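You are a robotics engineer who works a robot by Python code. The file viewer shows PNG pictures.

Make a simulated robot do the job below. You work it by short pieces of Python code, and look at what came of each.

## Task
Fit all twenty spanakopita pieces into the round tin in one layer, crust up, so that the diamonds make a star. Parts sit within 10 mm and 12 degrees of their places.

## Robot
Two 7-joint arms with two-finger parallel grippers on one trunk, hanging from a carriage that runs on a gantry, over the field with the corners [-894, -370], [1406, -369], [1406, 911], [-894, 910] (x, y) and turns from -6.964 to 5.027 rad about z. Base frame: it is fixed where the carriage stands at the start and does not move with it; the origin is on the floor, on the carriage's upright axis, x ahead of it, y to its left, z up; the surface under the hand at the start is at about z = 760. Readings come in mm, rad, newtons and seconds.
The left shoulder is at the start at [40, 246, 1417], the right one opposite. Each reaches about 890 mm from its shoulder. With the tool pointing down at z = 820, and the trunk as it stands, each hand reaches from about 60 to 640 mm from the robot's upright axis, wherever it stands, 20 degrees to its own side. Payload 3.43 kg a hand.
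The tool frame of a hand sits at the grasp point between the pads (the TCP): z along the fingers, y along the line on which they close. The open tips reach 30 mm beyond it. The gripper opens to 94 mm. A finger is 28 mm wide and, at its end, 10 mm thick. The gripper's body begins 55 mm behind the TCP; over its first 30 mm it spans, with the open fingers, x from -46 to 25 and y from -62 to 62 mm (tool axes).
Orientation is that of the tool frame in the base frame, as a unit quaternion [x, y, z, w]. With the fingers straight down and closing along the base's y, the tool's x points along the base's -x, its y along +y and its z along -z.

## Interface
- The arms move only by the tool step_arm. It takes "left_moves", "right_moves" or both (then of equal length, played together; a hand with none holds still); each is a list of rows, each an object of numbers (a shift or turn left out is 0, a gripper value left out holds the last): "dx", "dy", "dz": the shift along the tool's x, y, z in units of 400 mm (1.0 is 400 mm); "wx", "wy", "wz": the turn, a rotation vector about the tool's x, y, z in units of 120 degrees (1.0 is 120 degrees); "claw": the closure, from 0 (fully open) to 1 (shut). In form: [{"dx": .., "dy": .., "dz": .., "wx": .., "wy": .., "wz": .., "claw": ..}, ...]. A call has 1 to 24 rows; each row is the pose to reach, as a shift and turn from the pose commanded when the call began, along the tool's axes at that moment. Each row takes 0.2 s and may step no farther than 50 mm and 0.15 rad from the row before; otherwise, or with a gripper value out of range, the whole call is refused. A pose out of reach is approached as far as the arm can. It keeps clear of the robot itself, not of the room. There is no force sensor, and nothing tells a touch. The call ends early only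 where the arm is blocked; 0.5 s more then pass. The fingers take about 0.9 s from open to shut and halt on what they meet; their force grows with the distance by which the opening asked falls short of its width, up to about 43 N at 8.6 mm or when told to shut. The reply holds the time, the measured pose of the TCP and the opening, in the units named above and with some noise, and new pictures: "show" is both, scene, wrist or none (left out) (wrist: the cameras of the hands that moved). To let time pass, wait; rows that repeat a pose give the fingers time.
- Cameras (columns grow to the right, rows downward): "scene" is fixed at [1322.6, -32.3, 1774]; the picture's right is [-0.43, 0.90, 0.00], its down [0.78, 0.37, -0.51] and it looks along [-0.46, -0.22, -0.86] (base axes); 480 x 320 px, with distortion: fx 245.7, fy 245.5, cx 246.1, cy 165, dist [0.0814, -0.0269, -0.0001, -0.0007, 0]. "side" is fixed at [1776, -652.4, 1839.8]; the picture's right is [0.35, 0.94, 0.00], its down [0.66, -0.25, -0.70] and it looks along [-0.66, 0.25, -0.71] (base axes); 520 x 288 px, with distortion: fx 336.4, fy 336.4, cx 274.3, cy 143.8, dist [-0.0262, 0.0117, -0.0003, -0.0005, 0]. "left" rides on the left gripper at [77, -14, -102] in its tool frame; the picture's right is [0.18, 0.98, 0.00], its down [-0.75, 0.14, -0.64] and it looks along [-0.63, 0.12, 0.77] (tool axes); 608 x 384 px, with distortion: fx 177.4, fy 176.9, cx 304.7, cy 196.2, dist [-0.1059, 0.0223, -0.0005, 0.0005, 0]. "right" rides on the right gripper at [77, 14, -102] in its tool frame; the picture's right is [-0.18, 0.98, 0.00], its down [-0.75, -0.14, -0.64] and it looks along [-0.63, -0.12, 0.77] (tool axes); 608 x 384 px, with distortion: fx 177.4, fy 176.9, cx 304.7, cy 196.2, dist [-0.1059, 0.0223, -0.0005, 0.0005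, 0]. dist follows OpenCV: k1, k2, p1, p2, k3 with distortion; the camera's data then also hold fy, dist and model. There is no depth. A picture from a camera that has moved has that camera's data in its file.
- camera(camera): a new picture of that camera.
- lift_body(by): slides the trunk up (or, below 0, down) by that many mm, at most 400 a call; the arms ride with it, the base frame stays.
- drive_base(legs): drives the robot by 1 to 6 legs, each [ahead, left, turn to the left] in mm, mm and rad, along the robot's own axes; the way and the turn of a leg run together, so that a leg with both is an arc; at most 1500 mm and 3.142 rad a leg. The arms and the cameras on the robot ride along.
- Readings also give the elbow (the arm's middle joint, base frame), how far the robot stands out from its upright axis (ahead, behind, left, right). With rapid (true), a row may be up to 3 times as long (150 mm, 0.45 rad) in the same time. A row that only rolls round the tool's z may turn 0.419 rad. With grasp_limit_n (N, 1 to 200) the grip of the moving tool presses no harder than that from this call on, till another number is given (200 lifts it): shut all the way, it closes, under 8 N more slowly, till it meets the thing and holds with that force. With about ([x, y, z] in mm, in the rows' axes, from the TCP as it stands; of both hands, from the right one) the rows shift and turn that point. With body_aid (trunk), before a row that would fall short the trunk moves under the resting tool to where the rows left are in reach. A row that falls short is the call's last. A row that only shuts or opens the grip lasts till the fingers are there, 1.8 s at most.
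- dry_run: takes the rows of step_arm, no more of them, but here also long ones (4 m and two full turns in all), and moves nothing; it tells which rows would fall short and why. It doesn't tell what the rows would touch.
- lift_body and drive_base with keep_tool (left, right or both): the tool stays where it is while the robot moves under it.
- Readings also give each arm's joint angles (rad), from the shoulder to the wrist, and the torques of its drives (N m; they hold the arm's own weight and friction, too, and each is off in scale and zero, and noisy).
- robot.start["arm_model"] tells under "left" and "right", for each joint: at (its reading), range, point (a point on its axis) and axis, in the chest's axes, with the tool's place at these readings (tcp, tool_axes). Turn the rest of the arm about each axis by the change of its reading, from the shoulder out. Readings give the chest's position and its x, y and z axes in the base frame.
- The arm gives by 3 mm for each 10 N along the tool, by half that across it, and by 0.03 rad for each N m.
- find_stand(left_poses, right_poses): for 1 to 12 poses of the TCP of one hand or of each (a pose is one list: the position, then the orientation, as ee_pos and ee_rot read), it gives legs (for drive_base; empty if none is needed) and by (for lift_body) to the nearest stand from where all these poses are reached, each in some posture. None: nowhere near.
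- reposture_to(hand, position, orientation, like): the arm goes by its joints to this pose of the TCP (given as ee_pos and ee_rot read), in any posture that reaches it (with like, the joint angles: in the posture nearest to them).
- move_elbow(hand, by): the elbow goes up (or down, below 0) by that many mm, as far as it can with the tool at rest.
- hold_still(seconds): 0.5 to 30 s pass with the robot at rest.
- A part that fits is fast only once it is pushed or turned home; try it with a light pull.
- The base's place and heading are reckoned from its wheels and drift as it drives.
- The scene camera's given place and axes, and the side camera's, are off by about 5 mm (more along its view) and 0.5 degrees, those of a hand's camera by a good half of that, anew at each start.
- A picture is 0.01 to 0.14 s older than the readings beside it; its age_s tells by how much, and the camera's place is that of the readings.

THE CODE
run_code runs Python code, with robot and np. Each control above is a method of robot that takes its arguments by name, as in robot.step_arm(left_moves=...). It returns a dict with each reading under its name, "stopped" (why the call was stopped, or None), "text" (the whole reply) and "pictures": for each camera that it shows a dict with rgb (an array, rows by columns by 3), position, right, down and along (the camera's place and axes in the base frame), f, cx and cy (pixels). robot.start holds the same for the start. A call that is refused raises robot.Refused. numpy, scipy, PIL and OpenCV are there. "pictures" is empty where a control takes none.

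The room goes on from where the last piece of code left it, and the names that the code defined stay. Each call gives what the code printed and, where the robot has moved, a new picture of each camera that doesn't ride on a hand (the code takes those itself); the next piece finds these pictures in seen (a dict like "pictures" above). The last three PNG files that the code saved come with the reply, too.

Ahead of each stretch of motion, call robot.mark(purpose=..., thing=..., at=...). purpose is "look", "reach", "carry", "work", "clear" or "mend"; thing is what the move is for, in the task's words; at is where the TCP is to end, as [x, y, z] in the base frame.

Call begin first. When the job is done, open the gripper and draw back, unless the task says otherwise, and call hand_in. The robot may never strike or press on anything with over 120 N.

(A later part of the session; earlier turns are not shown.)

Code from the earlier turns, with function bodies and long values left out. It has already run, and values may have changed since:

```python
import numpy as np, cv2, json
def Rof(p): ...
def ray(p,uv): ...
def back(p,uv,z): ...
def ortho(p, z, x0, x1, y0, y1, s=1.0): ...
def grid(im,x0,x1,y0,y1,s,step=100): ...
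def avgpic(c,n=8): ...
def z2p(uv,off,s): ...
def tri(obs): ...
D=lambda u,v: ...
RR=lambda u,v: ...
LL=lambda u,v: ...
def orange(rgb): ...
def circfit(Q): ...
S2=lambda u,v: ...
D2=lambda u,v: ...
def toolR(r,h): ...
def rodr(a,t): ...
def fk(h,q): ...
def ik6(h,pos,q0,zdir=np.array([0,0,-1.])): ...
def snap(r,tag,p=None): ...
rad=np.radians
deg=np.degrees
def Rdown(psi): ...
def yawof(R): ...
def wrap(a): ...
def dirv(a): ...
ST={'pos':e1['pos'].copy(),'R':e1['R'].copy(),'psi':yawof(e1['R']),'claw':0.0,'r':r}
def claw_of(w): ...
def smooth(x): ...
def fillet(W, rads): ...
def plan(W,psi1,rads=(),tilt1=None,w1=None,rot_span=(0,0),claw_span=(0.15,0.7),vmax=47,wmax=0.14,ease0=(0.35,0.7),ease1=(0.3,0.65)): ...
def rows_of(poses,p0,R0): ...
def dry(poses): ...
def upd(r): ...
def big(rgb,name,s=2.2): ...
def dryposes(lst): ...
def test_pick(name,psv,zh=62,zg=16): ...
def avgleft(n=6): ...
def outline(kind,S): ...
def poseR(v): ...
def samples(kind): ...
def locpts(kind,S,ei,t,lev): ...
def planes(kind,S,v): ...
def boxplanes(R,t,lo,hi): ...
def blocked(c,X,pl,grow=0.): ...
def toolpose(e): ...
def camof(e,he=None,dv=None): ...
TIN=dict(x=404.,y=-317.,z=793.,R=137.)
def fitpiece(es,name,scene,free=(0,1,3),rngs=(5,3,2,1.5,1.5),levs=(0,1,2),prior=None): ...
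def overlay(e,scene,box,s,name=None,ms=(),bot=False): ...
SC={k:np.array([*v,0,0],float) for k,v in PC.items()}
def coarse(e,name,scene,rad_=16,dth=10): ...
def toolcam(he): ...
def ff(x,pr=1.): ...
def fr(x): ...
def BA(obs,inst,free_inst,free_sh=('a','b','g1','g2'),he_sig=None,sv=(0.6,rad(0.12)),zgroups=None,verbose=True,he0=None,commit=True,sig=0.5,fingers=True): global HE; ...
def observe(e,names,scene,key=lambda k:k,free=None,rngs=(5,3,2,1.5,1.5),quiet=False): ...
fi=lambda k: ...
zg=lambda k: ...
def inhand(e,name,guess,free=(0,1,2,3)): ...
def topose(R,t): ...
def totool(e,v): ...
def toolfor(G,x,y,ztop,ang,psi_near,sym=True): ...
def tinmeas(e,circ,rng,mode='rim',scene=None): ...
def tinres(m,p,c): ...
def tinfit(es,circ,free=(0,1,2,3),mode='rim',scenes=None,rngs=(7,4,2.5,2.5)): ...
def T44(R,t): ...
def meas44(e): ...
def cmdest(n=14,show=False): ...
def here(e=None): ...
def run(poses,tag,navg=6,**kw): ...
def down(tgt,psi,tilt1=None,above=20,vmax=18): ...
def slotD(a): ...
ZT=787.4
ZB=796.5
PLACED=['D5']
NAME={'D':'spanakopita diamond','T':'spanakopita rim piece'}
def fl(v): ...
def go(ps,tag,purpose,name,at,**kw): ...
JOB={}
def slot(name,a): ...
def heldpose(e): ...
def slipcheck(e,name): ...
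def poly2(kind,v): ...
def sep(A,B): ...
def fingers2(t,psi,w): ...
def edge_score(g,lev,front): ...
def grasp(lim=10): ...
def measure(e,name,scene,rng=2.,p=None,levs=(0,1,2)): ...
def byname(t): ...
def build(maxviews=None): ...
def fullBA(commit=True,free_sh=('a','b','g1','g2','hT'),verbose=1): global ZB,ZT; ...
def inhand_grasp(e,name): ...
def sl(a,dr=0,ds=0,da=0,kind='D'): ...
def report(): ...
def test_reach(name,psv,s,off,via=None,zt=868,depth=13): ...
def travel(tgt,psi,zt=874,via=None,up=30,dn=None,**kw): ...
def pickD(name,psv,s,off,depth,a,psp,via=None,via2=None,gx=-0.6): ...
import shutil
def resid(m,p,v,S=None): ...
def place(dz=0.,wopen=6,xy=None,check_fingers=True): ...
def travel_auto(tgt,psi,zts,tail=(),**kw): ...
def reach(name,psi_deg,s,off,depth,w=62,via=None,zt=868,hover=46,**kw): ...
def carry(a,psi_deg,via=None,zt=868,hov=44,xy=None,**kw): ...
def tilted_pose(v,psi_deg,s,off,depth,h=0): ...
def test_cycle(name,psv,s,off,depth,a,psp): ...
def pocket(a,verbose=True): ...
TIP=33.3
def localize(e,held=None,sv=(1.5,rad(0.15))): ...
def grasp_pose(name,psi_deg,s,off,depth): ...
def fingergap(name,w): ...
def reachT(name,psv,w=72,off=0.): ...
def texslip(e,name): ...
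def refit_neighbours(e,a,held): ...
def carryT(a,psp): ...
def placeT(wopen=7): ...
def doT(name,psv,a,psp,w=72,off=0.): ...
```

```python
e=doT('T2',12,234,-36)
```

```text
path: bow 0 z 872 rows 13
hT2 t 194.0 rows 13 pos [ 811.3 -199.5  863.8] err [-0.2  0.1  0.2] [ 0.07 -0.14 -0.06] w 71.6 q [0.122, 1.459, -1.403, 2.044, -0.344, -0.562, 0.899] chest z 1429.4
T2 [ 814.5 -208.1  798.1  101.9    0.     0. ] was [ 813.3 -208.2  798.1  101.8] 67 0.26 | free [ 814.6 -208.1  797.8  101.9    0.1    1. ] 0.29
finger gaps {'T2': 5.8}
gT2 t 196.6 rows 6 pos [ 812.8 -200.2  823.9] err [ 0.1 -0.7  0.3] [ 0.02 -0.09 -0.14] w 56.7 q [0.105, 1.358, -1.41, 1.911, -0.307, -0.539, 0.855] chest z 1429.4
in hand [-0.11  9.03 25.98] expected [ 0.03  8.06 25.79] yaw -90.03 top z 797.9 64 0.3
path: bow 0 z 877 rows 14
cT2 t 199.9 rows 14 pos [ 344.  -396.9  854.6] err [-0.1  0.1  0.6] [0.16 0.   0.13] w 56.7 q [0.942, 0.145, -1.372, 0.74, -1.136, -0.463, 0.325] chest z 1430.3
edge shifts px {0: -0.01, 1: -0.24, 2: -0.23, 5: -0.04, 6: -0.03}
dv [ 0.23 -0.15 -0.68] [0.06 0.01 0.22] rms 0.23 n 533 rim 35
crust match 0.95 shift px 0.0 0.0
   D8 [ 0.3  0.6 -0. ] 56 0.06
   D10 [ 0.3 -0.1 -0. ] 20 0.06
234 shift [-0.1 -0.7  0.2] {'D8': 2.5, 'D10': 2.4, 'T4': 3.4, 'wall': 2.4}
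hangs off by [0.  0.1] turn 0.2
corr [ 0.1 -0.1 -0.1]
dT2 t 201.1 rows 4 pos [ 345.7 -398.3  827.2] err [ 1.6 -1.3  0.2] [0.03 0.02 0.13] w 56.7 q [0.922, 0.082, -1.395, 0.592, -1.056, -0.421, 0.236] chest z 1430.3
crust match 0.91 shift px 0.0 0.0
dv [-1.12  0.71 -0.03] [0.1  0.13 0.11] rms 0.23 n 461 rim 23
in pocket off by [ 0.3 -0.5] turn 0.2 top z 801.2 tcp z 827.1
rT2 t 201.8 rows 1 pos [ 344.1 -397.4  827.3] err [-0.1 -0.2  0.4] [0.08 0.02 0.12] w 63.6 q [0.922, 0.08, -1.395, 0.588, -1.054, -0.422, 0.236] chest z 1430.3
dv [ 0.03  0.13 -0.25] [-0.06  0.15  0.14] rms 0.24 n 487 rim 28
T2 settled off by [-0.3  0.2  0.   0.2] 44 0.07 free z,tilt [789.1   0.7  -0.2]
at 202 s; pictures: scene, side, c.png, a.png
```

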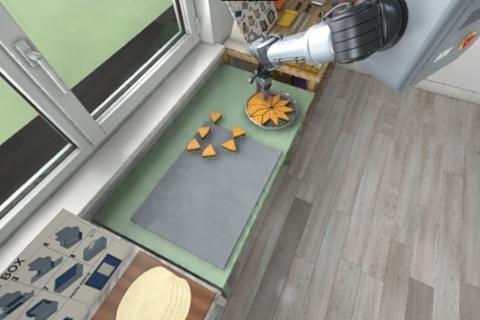

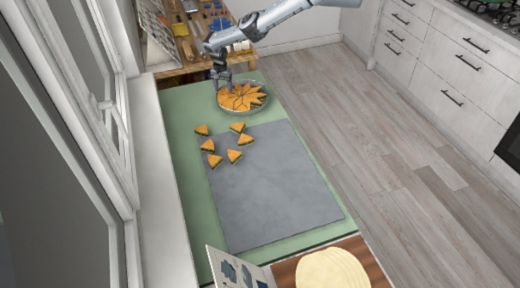

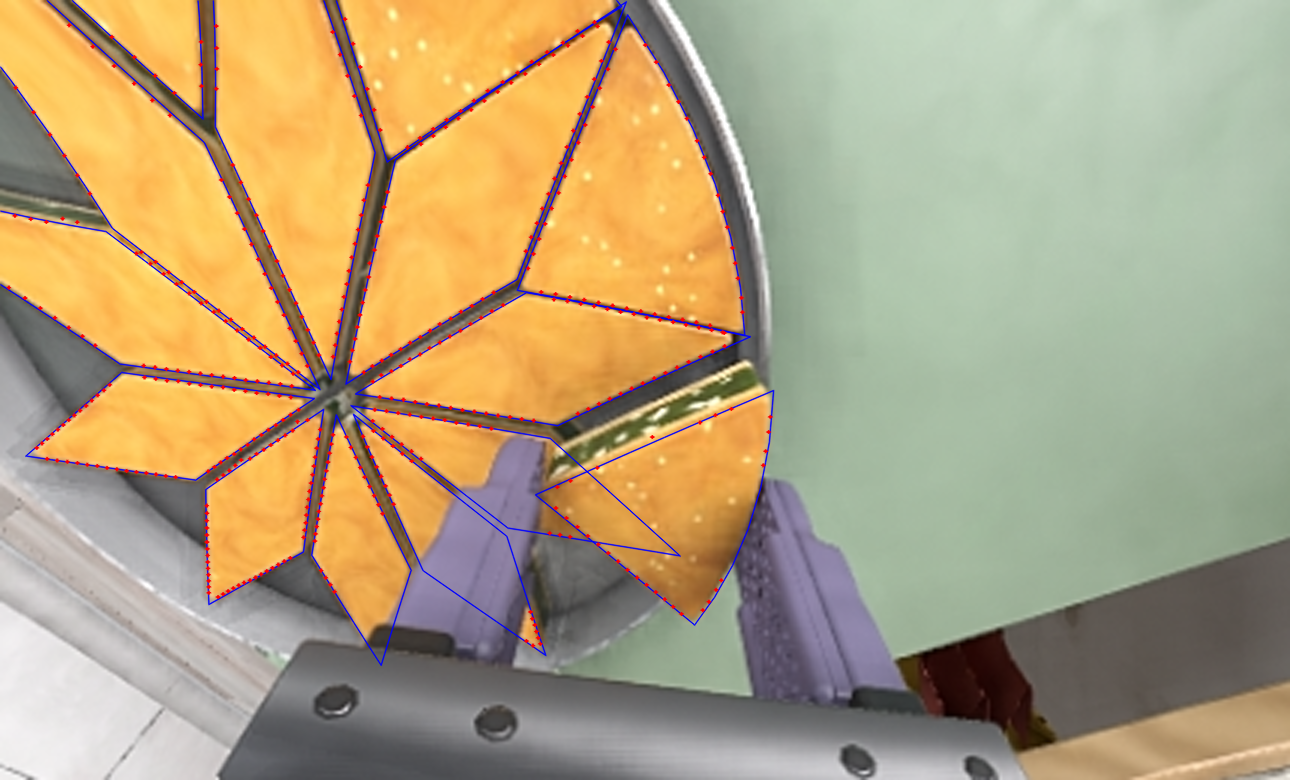

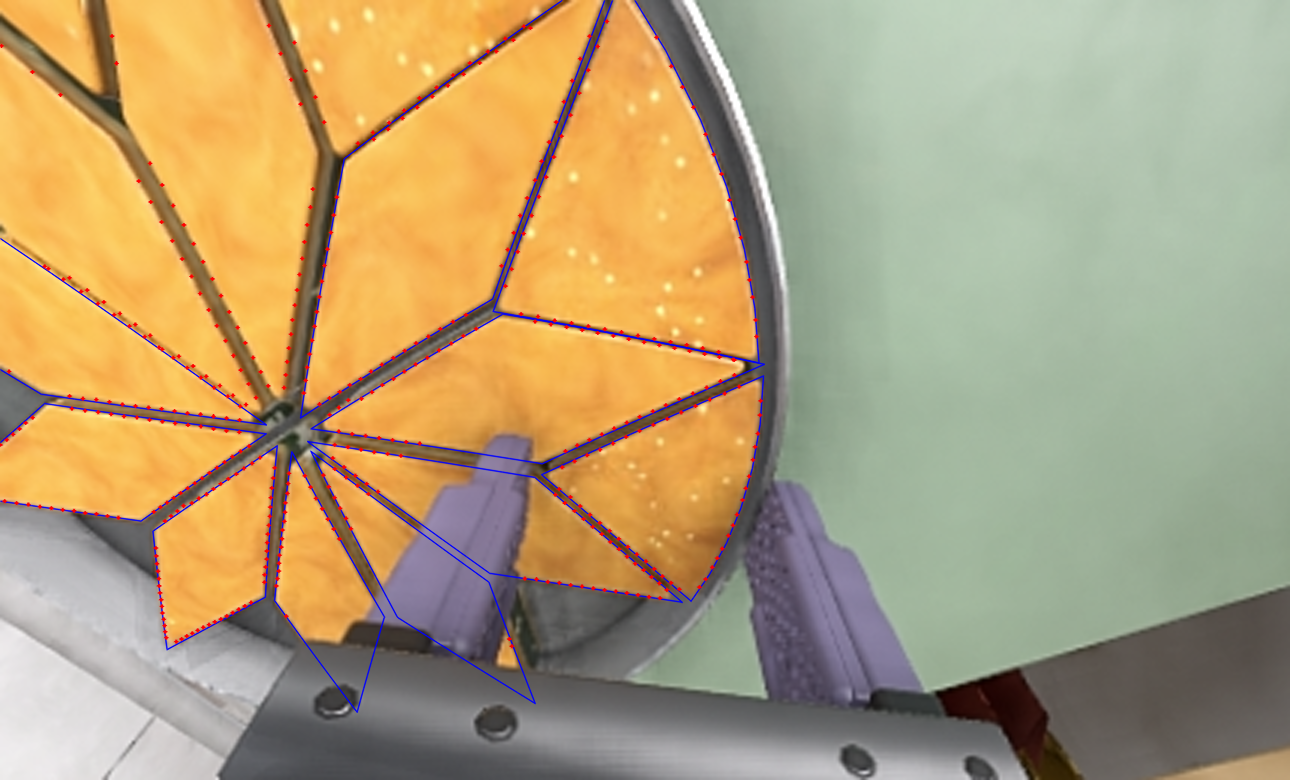

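```python
e=doT('T7',-2,198,-72,w=70)
```

```text
path: bow 0 z 872 rows 13
hT7 t 204.8 rows 13 pos [ 800.2 -464.9  864.2] err [0.4 0.1 0.6] [ 0.23  0.15 -0.03] w 69.6 q [0.536, 1.178, -1.155, 1.321, -0.932, -0.187, 0.494] chest z 1430.5
T7 [ 799.4 -473.5  798.1   88.1    0.     0. ] was [ 799.6 -473.8  798.1   88.5] 68 0.31 | free [ 799.  -473.7  796.8   88.     0.4    1.7] 0.31
finger gaps {'T6': 43.2, 'T7': 4.8, 'T8': 10.6}
gT7 t 207.2 rows 6 pos [ 798.9 -464.9  824. ] err [-0.7 -0.1  0.4] [ 0.02 -0.03  0.01] w 56.5 q [0.543, 1.091, -1.223, 1.185, -0.855, -0.164, 0.438] chest z 1430.4
in hand [-0.5  9.  26. ] expected [ 0.68  8.64 25.85] yaw -89.88 top z 798.0 63 0.31
path: bow 0 z 877 rows 14
cT7 t 210.5 rows 14 pos [ 306.1 -348.7  854.6] err [-1.1 -1.4  0.5] [-0.11 -0.07  0.2 ] w 56.5 q [0.955, 0.061, -1.47, 0.773, -1.136, -0.454, -0.152] chest z 1429.2
edge shifts px {0: 0.11, 1: -0.38, 2: -0.31, 5: -0.27, 6: -0.39}
dv [ 0.81  0.3  -0.75] [ 0.01 -0.1   0.03] rms 0.23 n 572 rim 53
crust match 0.94 shift px 0.0 0.0
   D10 [ 0.1 -0.3 -0. ] 53 0.07
   D2 [ 0.3 -0.1  0.2] 20 0.05
198 shift [ 0.1 -1.6 -0.2] {'D10': 2.1, 'D2': 1.9, 'T2': 3.1, 'wall': 2.0}
hangs off by [-0.2 -1.2] turn 0.3
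corr [ 0.1 -0.4 -0.2]
dT7 t 211.6 rows 4 pos [ 306.9 -346.1  826.8] err [-0.3  0.7 -0.2] [-0.1  -0.04  0.16] w 56.5 q [0.927, 0.0, -1.497, 0.63, -1.058, -0.415, -0.234] chest z 1429.1
crust match 0.90 shift px 0.0 0.0
dv [-0.17 -1.54 -0.58] [-0.04  0.05  0.18] rms 0.23 n 511 rim 38
in pocket off by [-0.5 -0.5] turn 0.3 top z 800.2 tcp z 826.2
rT7 t 212.1 rows 1 pos [ 306.8 -346.1  826.7] err [-0.4  0.7 -0.3] [-0.19 -0.05  0.15] w 63.7 q [0.927, 0.0, -1.497, 0.632, -1.058, -0.415, -0.234] chest z 1429.2
dv [-0.21 -1.21 -0.62] [-0.03  0.07  0.15] rms 0.22 n 523 rim 43
T7 settled off by [-0.2  0.1  0.   0.2] 44 0.11 free z,tilt [788.8  -0.1  -0.6]
at 212 s; pictures: scene, side, c.png, a.png
```

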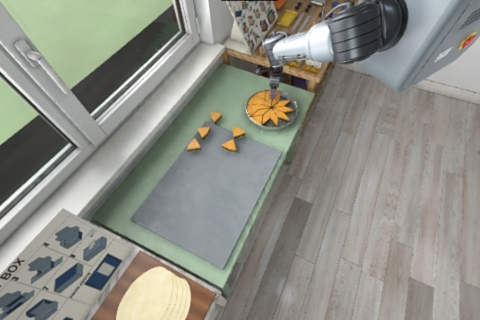

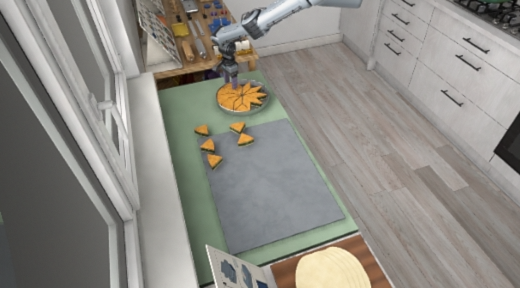

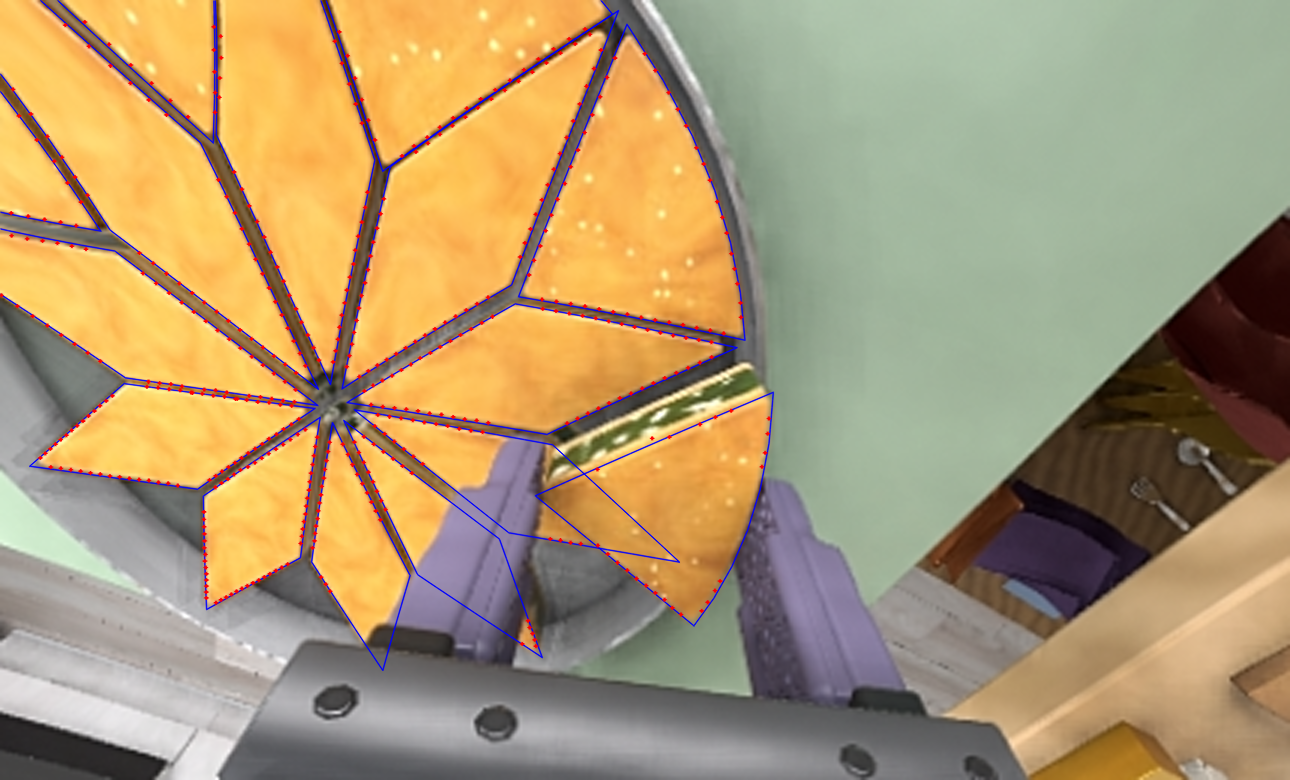

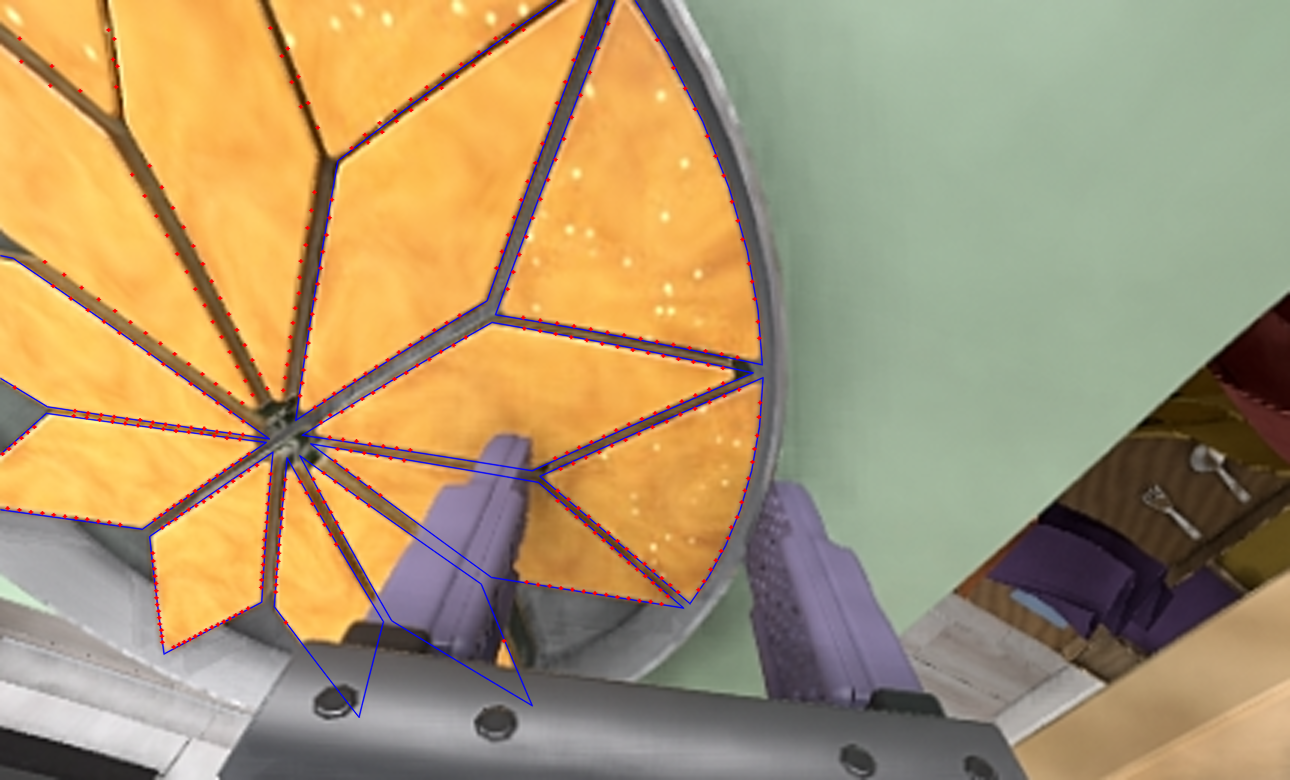

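```python
e=doT('T8',1,162,-108)
```

```text
path: bow 0 z 872 rows 14
hT8 t 215.3 rows 14 pos [ 799.1 -551.   863.2] err [ 1.7 -0.6 -0.4] [-0.06  0.18 -0.15] w 71.7 q [0.735, 0.953, -1.161, 0.822, -1.038, -0.117, 0.279] chest z 1430.9
T8 [ 800.7 -559.4  798.1   91.3    0.     0. ] was [ 797.6 -559.2  798.1   91.3] 70 0.34 | free [ 800.1 -559.8  796.2   91.1    0.7    2. ] 0.28
   T9 [ 3.5 -0.  -0. ] 56 0.15
finger gaps {'T8': 5.8, 'T9': 38.6}
gT8 t 217.9 rows 6 pos [ 800.6 -550.5  824.4] err [0.2 0.1 0.8] [-0.17  0.02 -0.19] w 56.9 q [0.742, 0.824, -1.204, 0.579, -0.969, -0.054, 0.178] chest z 1430.9
in hand [-2.57  8.96 26.35] expected [-0.12  8.82 26.29] yaw -90.19 top z 798.0 62 0.3
Traceback (most recent call last):
  File "code80", line 2, in <module>
    e=doT('T8',1,162,-108)
  File "code76", line 5, in doT
    G=JOB['G'];assert 55.3<e['w']<58 and abs(G[1][0])<2.5 and abs(abs(deg(np.arctan2(G[0][1,0],G[0][0,0])))-90)<4,'grasp check'
                      ^^^^^^^^^^^^^^^^^^^^^^^^^^^^^^^^^^^^^^^^^^^^^^^^^^^^^^^^^^^^^^^^^^^^^^^^^^^^^^^^^^^^^^^^^^^
AssertionError: grasp check
at 218 s; pictures: scene, side, c.png, b.png
```

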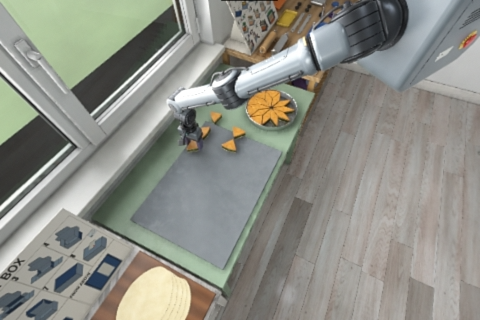

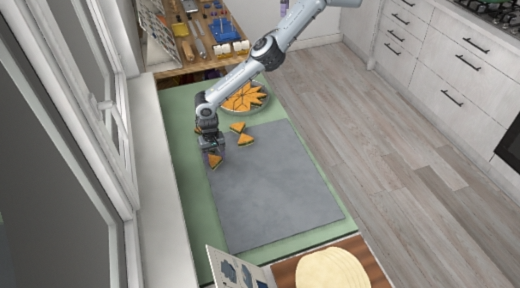

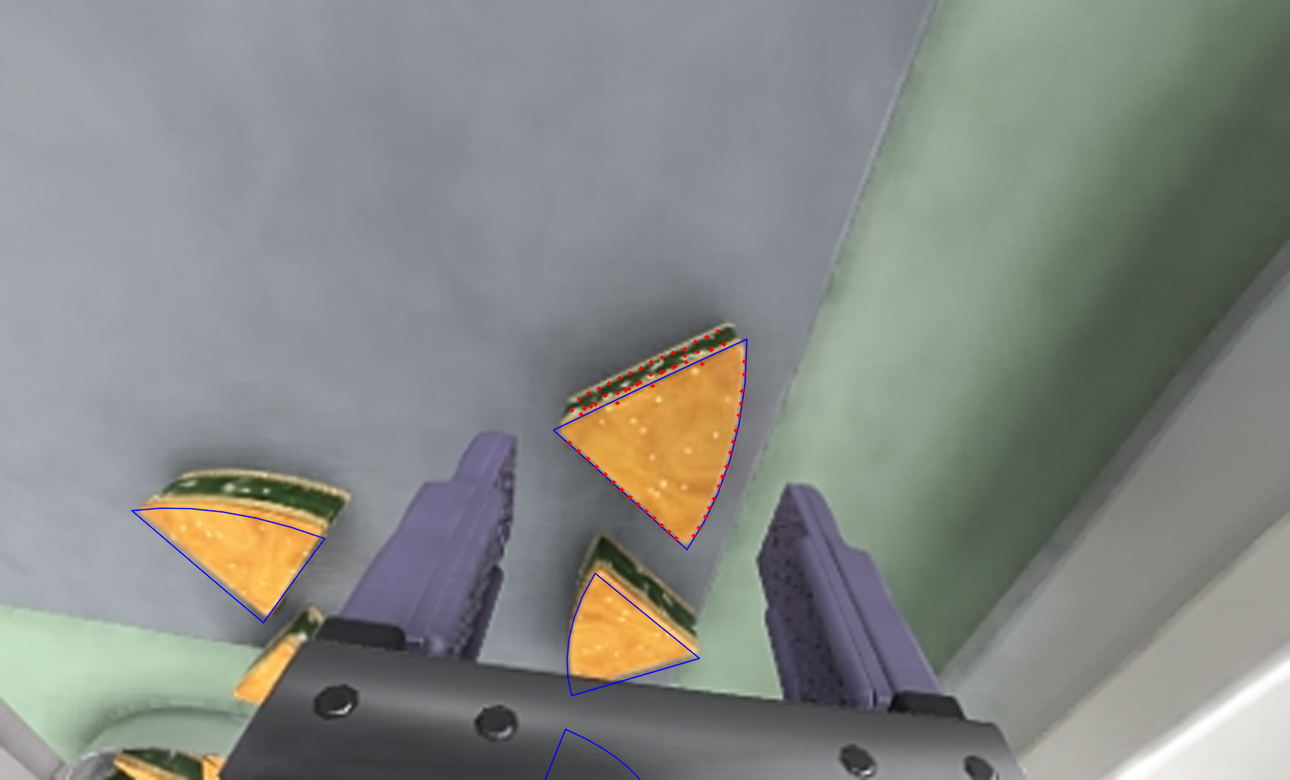

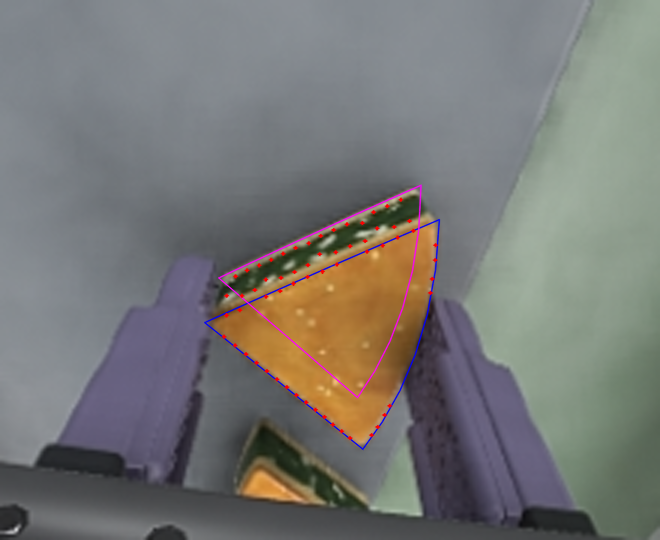

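```python
e=carryT(162,-108);assert JOB['ok'],'carry check'
shutil.copy('a.png','c.png');e=placeT()
```

```text
path: bow 0 z 877 rows 17
cT8 t 221.8 rows 17 pos [ 305.2 -284.2  854.1] err [-0.5  0.6 -0.4] [-0.04 -0.1  -0.09] w 56.9 q [0.935, 0.087, -1.56, 1.0, -1.155, -0.494, -0.562] chest z 1430.2
edge shifts px {0: 0.17, 1: -0.72, 2: -0.63, 5: -0.66, 6: -0.37}
dv [-0.19  0.35 -0.29] [ 0.06 -0.03  0.09] rms 0.23 n 627 rim 65
crust match 0.92 shift px 0.0 0.0
   D2 [ 0.4 -0.1  0.2] 54 0.1
162 shift [-0.3 -0.6 -0. ] {'D2': 2.8, 'D1': 2.6, 'T7': 4.9, 'wall': 2.6}
hangs off by [-0.7  1. ] turn -0.1
corr [-0.4  0.5 -0.2]
dT8 t 222.8 rows 4 pos [ 307.4 -285.7  827.1] err [ 1.2 -0.3  0.1] [ 0.03 -0.05  0.01] w 56.9 q [0.906, 0.052, -1.59, 0.897, -1.079, -0.469, -0.635] chest z 1430.2
crust match 0.92 shift px 0.0 0.0
dv [-1.1   0.03  0.38] [-0.01 -0.01  0.05] rms 0.24 n 571 rim 59
in pocket off by [ 0.5 -0.8] turn -0.0 top z 801.1 tcp z 827.5
rT8 t 223.6 rows 1 pos [ 306.2 -286.   827.8] err [-0.1 -0.5  0.7] [-0.04 -0.03 -0.04] w 63.6 q [0.906, 0.052, -1.59, 0.894, -1.079, -0.468, -0.635] chest z 1430.2
dv [ 0.08  0.15 -1.11] [ 0.07 -0.01  0.03] rms 0.23 n 578 rim 55
T8 settled off by [ 0.6 -0.6  0.   0. ] 44 0.13 free z,tilt [788.    0.2  -1.2]
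at 224 s; pictures: scene, side, c.png, a.png
```

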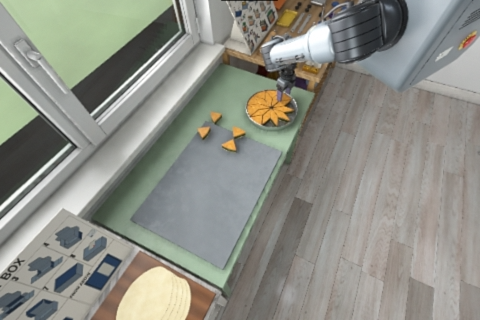

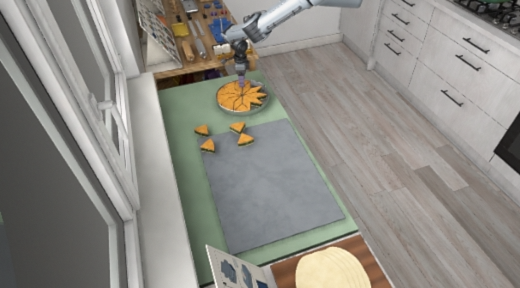

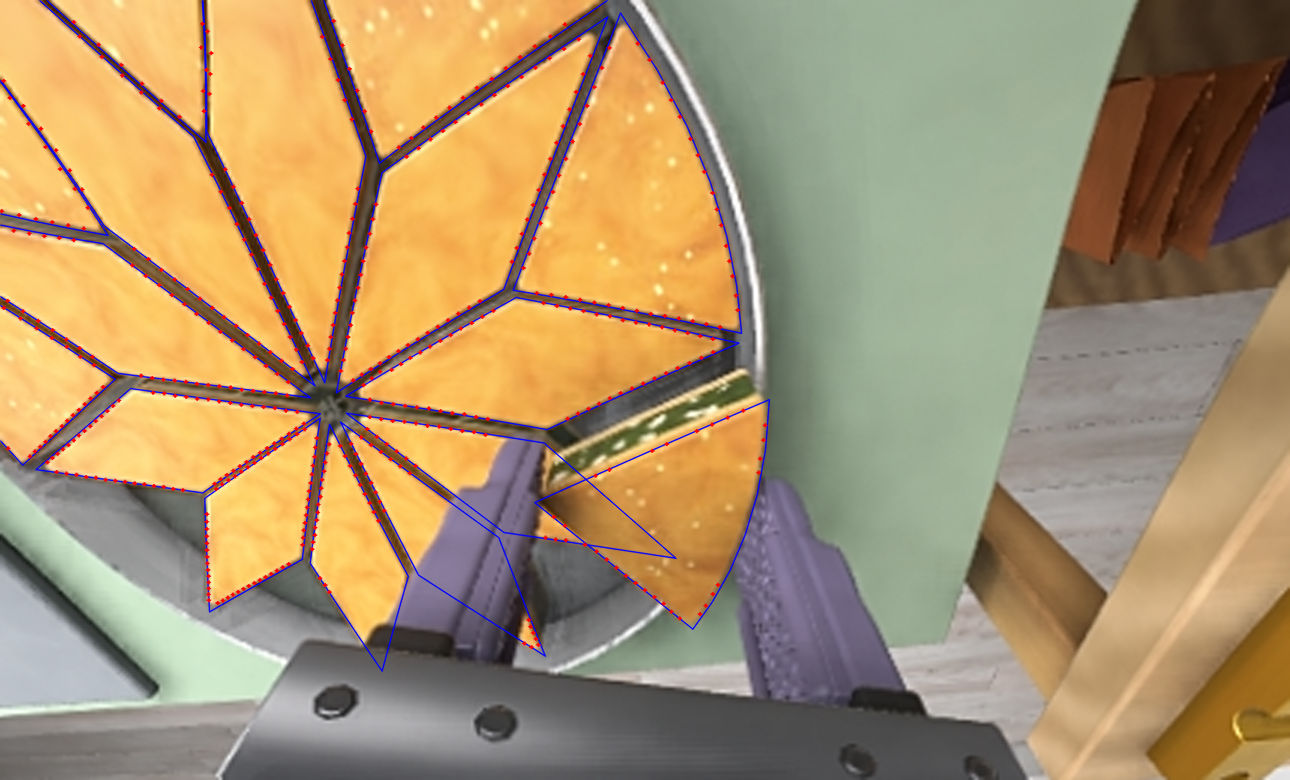

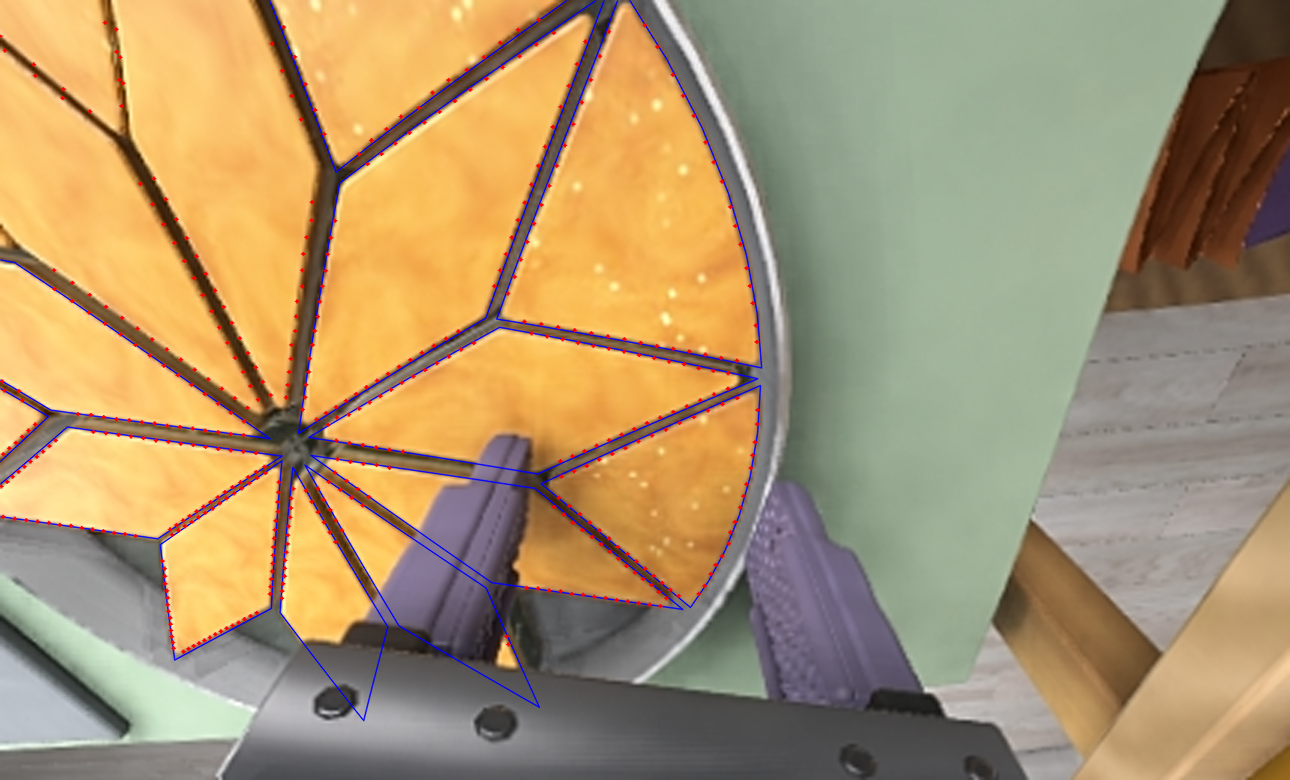

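```python
vs=[byname(t) for t in('hT1','hT3','hT4','hT7','cT1')]
for k in('T6','T5','T9','T10'):
    if k!='T10': SC[k][2]=ZB
    o=fitpiece(vs+[byname('cT3')],k,SC,free=(0,1,3) if k!='T10' else (0,1,2,3),rngs=(4,2.5,1.5));print(k,SC[k].round(1),o['n'],o['rms'])
gap=np.linalg.norm(poly2('T',SC['T5'])[0]-poly2('T',SC['T6'])[0]);print('virtual gap',gap)
m=(gap+4.2-10)/2;w=66;off=36.8+m-8.8-w/2;print(m,off)
e=reachT('T5',-93,w=w,off=off)
```

```text
T6 [ 725.  -398.5  798.1  182.9    0.     0. ] 238 0.49
T5 [ 631.6 -402.8  798.1   -3.6    0.     0. ] 189 0.23
T9 [ 705.9 -556.2  798.1  -90.4    0.     0. ] 244 0.37
T10 [ 583.5 -561.5  786.2  136.1    0.     0. ] 169 0.34
virtual gap 16.325614287404406
5.262807143702203 0.26280714370220437
path: bow 0 z 872 rows 11
hT5 t 226.2 rows 11 pos [ 641.9 -404.3  864.8] err [ 1.3 -1.   1.2] [-0.07  0.15 -0.34] w 65.7 q [0.81, 0.995, -1.496, 1.552, -0.965, -0.374, -0.693] chest z 1429.8
T5 [ 632.4 -403.   798.1   -3.4    0.     0. ] was [ 631.6 -402.8  798.1   -3.6] 66 0.22 | free [ 632.3 -403.3  797.9   -3.5    1.8   -0.9] 0.3
   T6 [ 0.6 -0.8 -0.1] 53 0.17
finger gaps {'T5': 3.1, 'T6': 1.9}
at 226 s; pictures: scene, side, c.png
```

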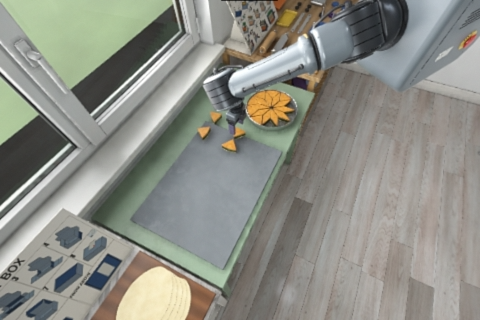

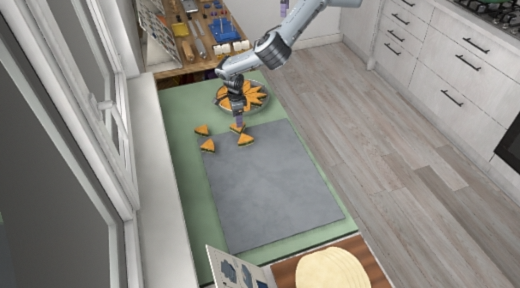

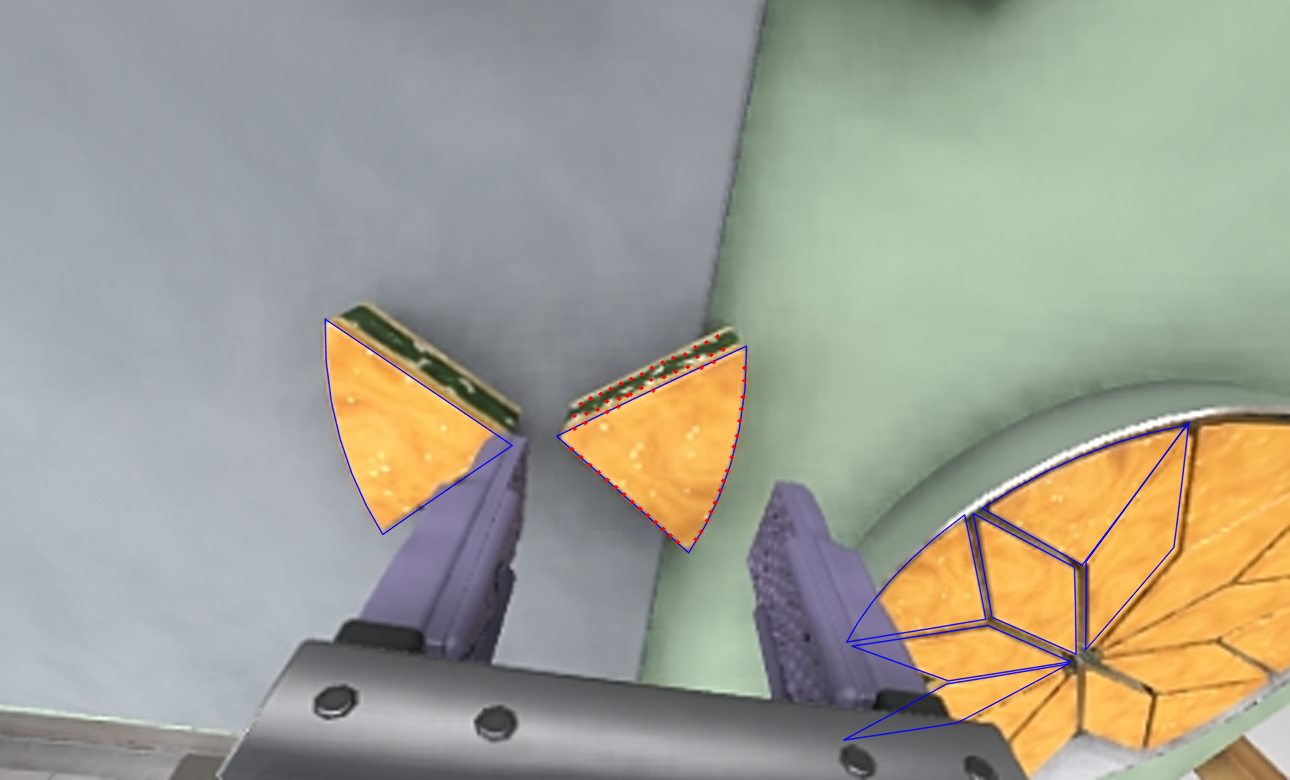

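```python
localize(e,sv=(1.0,rad(0.1)))
for k in('T5','T6'): fitpiece(e,k,SC,rngs=(3,2,1.5));print(k,SC[k].round(1))
JOB['off']=-0.2;print(fingergap('T5',66))
def graspT():
    name=JOB['name'];e=grasp();overlay(e,{name:JOB['vg']},(200,60,420,240),3,'b.png',[JOB['ms_g']],True)
    G=JOB['G'];assert 55.3<e['w']<58 and abs(G[1][0])<4 and abs(abs(deg(np.arctan2(G[0][1,0],G[0][0,0])))-90)<4,'grasp check';return e
e=graspT();e=carryT(126,-144);assert JOB['ok'],'carry check'
shutil.copy('a.png','c.png');e=placeT()
```

```text
dv [-0.17  0.43 -1.78] [ 0.05 -0.13  0.04] rms 0.16 n 690 rim 68
T5 [ 632.7 -403.5  798.1   -3.2    0.     0. ]
T6 [ 724.6 -399.1  798.1  183.     0.     0. ]
{'T5': 2.6, 'T6': 1.2}
gT5 t 228.5 rows 6 pos [ 640.6 -404.   822.9] err [-0.7 -0.  -0.7] [-0.08  0.02 -0.2 ] w 56.9 q [0.763, 0.92, -1.517, 1.417, -0.878, -0.358, -0.756] chest z 1429.8
in hand [-1.38  8.8  24.89] expected [-0.09  7.85 24.84] yaw -90.3 top z 798.0 64 0.28
path: bow 0 z 877 rows 11
cT5 t 231.1 rows 11 pos [ 342.5 -232.   852.1] err [ 0.5 -0.4 -0.9] [-0.09  0.07  0.06] w 56.9 q [0.922, 0.182, -1.667, 1.279, -1.152, -0.543, -0.974] chest z 1429.7
edge shifts px {0: 0.17, 1: 0.21, 2: -0.01, 5: -0.33, 6: -0.49}
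dv [-1.32 -0.05  0.41] [ 0.04 -0.17 -0.13] rms 0.24 n 649 rim 47
crust match 0.93 shift px 0.0 0.0
   D3 [ 0.5 -0.4 -0. ] 20 0.08
   D1 [ 0.1 -0.1  0.1] 53 0.09
126 shift [-1.  -0.4  0.5] {'D3': 2.8, 'D1': 2.8, 'T8': 4.0, 'wall': 2.7}
hangs off by [-0.8 -0.4] turn -0.1
corr [-0.7 -0.3 -0. ]
dT5 t 232.3 rows 4 pos [ 343.5 -232.3  827.3] err [ 0.8 -1.   0.5] [-0.03  0.08  0.16] w 56.9 q [0.894, 0.161, -1.695, 1.199, -1.079, -0.531, -1.037] chest z 1429.7
crust match 0.93 shift px 0.0 0.0
dv [-1.16  0.65 -0.82] [ 0.09 -0.04 -0.06] rms 0.24 n 568 rim 34
in pocket off by [ 0.3 -0.1] turn 0.1 top z 801.6 tcp z 826.5
rT5 t 233.1 rows 1 pos [ 343.5 -232.2  827.3] err [ 0.7 -0.8  0.4] [-0.02  0.07  0.16] w 63.9 q [0.894, 0.161, -1.695, 1.199, -1.079, -0.532, -1.037] chest z 1429.7
dv [-1.07  0.57 -0.87] [ 0.07 -0.04 -0.06] rms 0.24 n 585 rim 39
T5 settled off by [ 0.8 -0.6  0.   0.2] 44 0.14 free z,tilt [787.7  -0.4  -1.7]
at 233 s; pictures: scene, side, b.png, c.png, a.png
```

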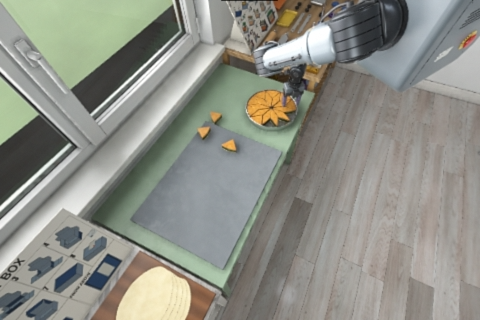

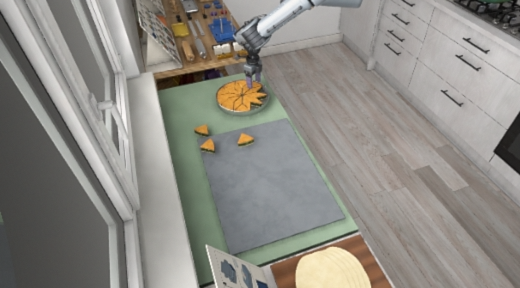

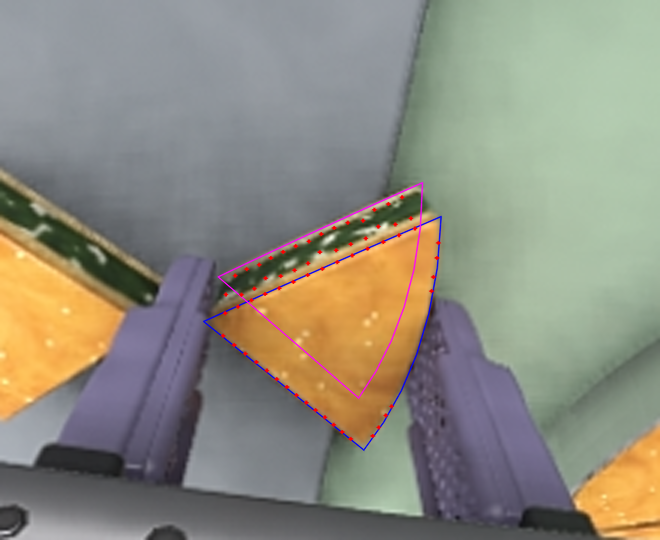

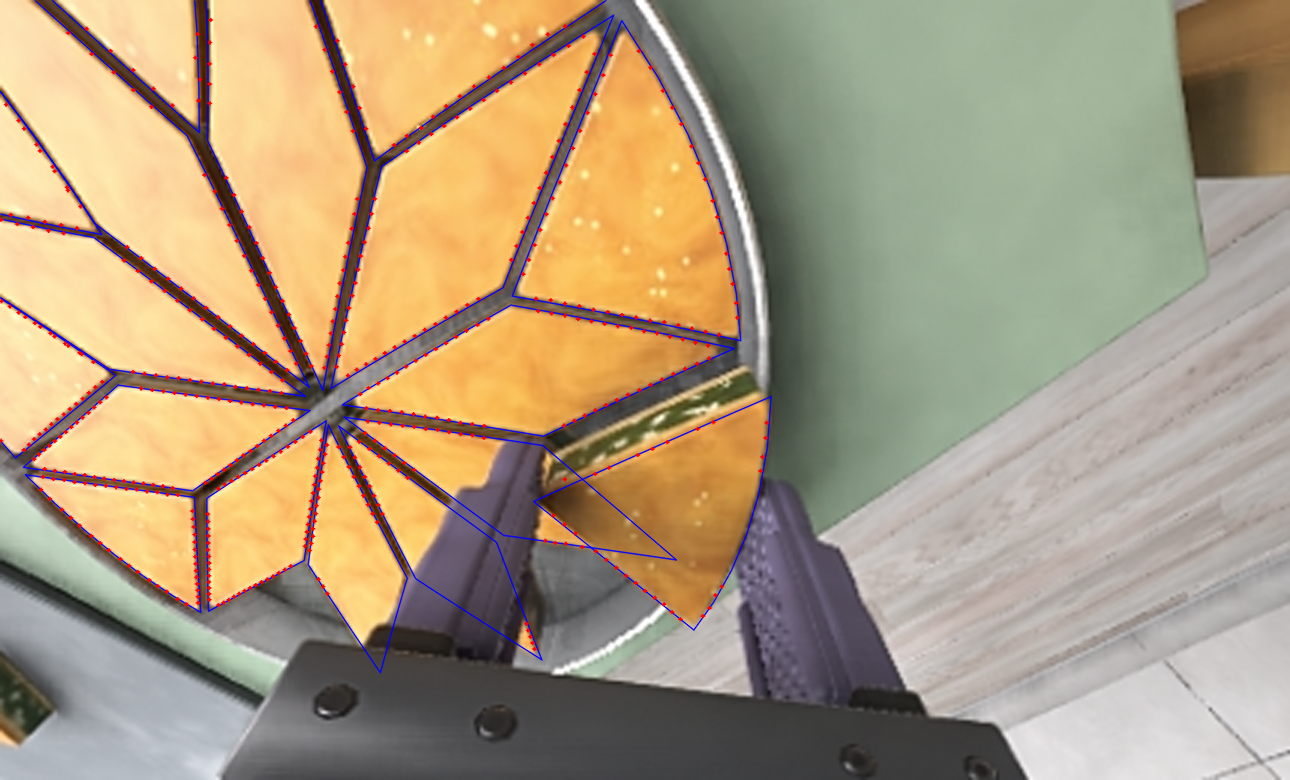

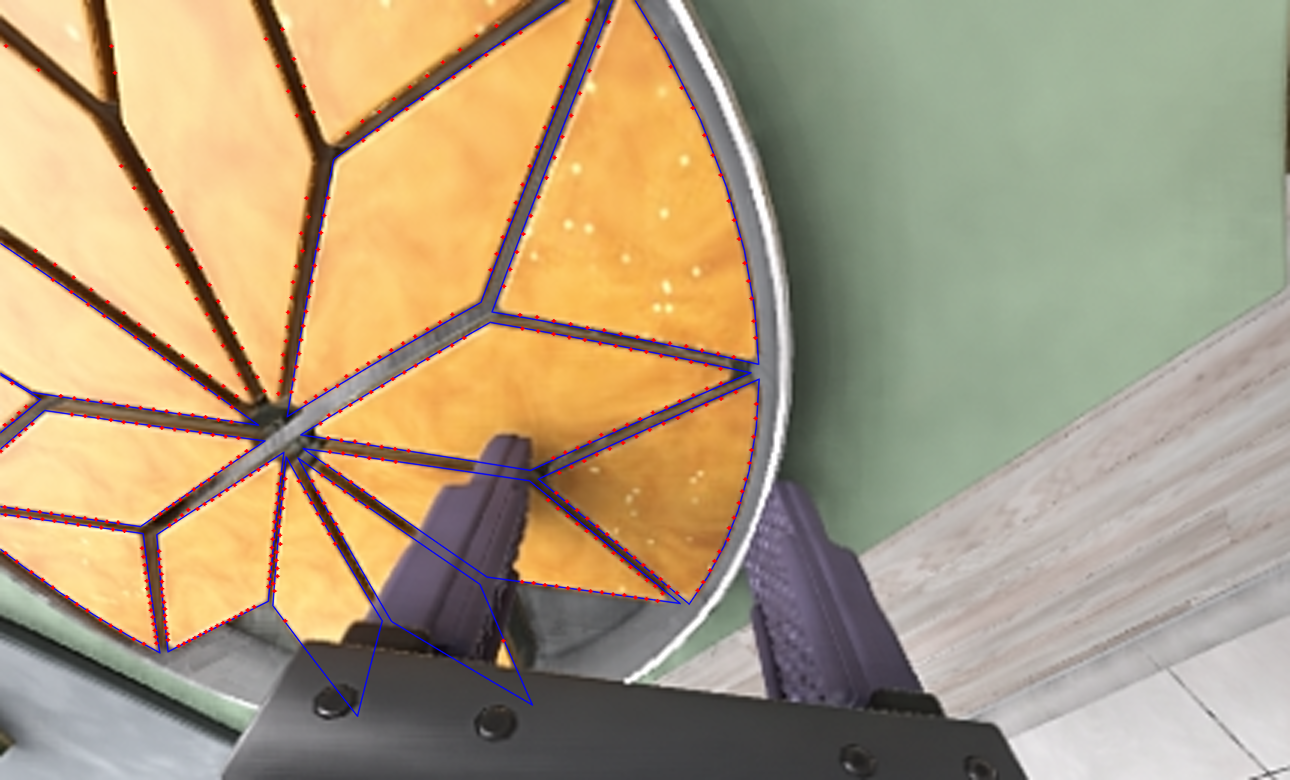

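```python
e=reachT('T10',-134)
for q in(e,byname('cT3'),byname('rT3'),byname('dT3')):
    S_={'T10':SC['T10'].copy()};o=fitpiece(q,'T10',S_,free=(0,1,2,3,4,5),rngs=(3,2,1.5));print(q['tag'],S_['T10'].round(1),o['n'],o['rms'])
```

```text
path: bow 0 z 872 rows 12
hT10 t 236.0 rows 12 pos [ 576.7 -556.2  851.9] err [-0.5 -0.8  0.3] [ 0.09 -0.08  0.18] w 71.9 q [1.049, 0.511, -1.667, 0.627, -0.998, 0.01, -1.672] chest z 1429.7
T10 [ 584.2 -562.4  786.2  135.8    0.     0. ] was [ 583.5 -561.5  786.2  136.1] 55 0.13 | free [ 583.7 -562.7  787.7  135.6   -2.4   -0.8] 0.12
finger gaps {'T10': 5.8}
hT10 [ 583.8 -562.7  787.5  135.6   -2.    -0.9] 63 0.12
cT3 [ 583.9 -562.3  784.7  137.2    0.4   -1. ] 68 0.17
rT3 [ 584.1 -562.4  785.   136.7    0.2   -0.4] 67 0.14
dT3 [ 584.2 -562.5  785.2  136.4    0.1   -0.2] 69 0.19
at 236 s; pictures: scene, side, c.png
```

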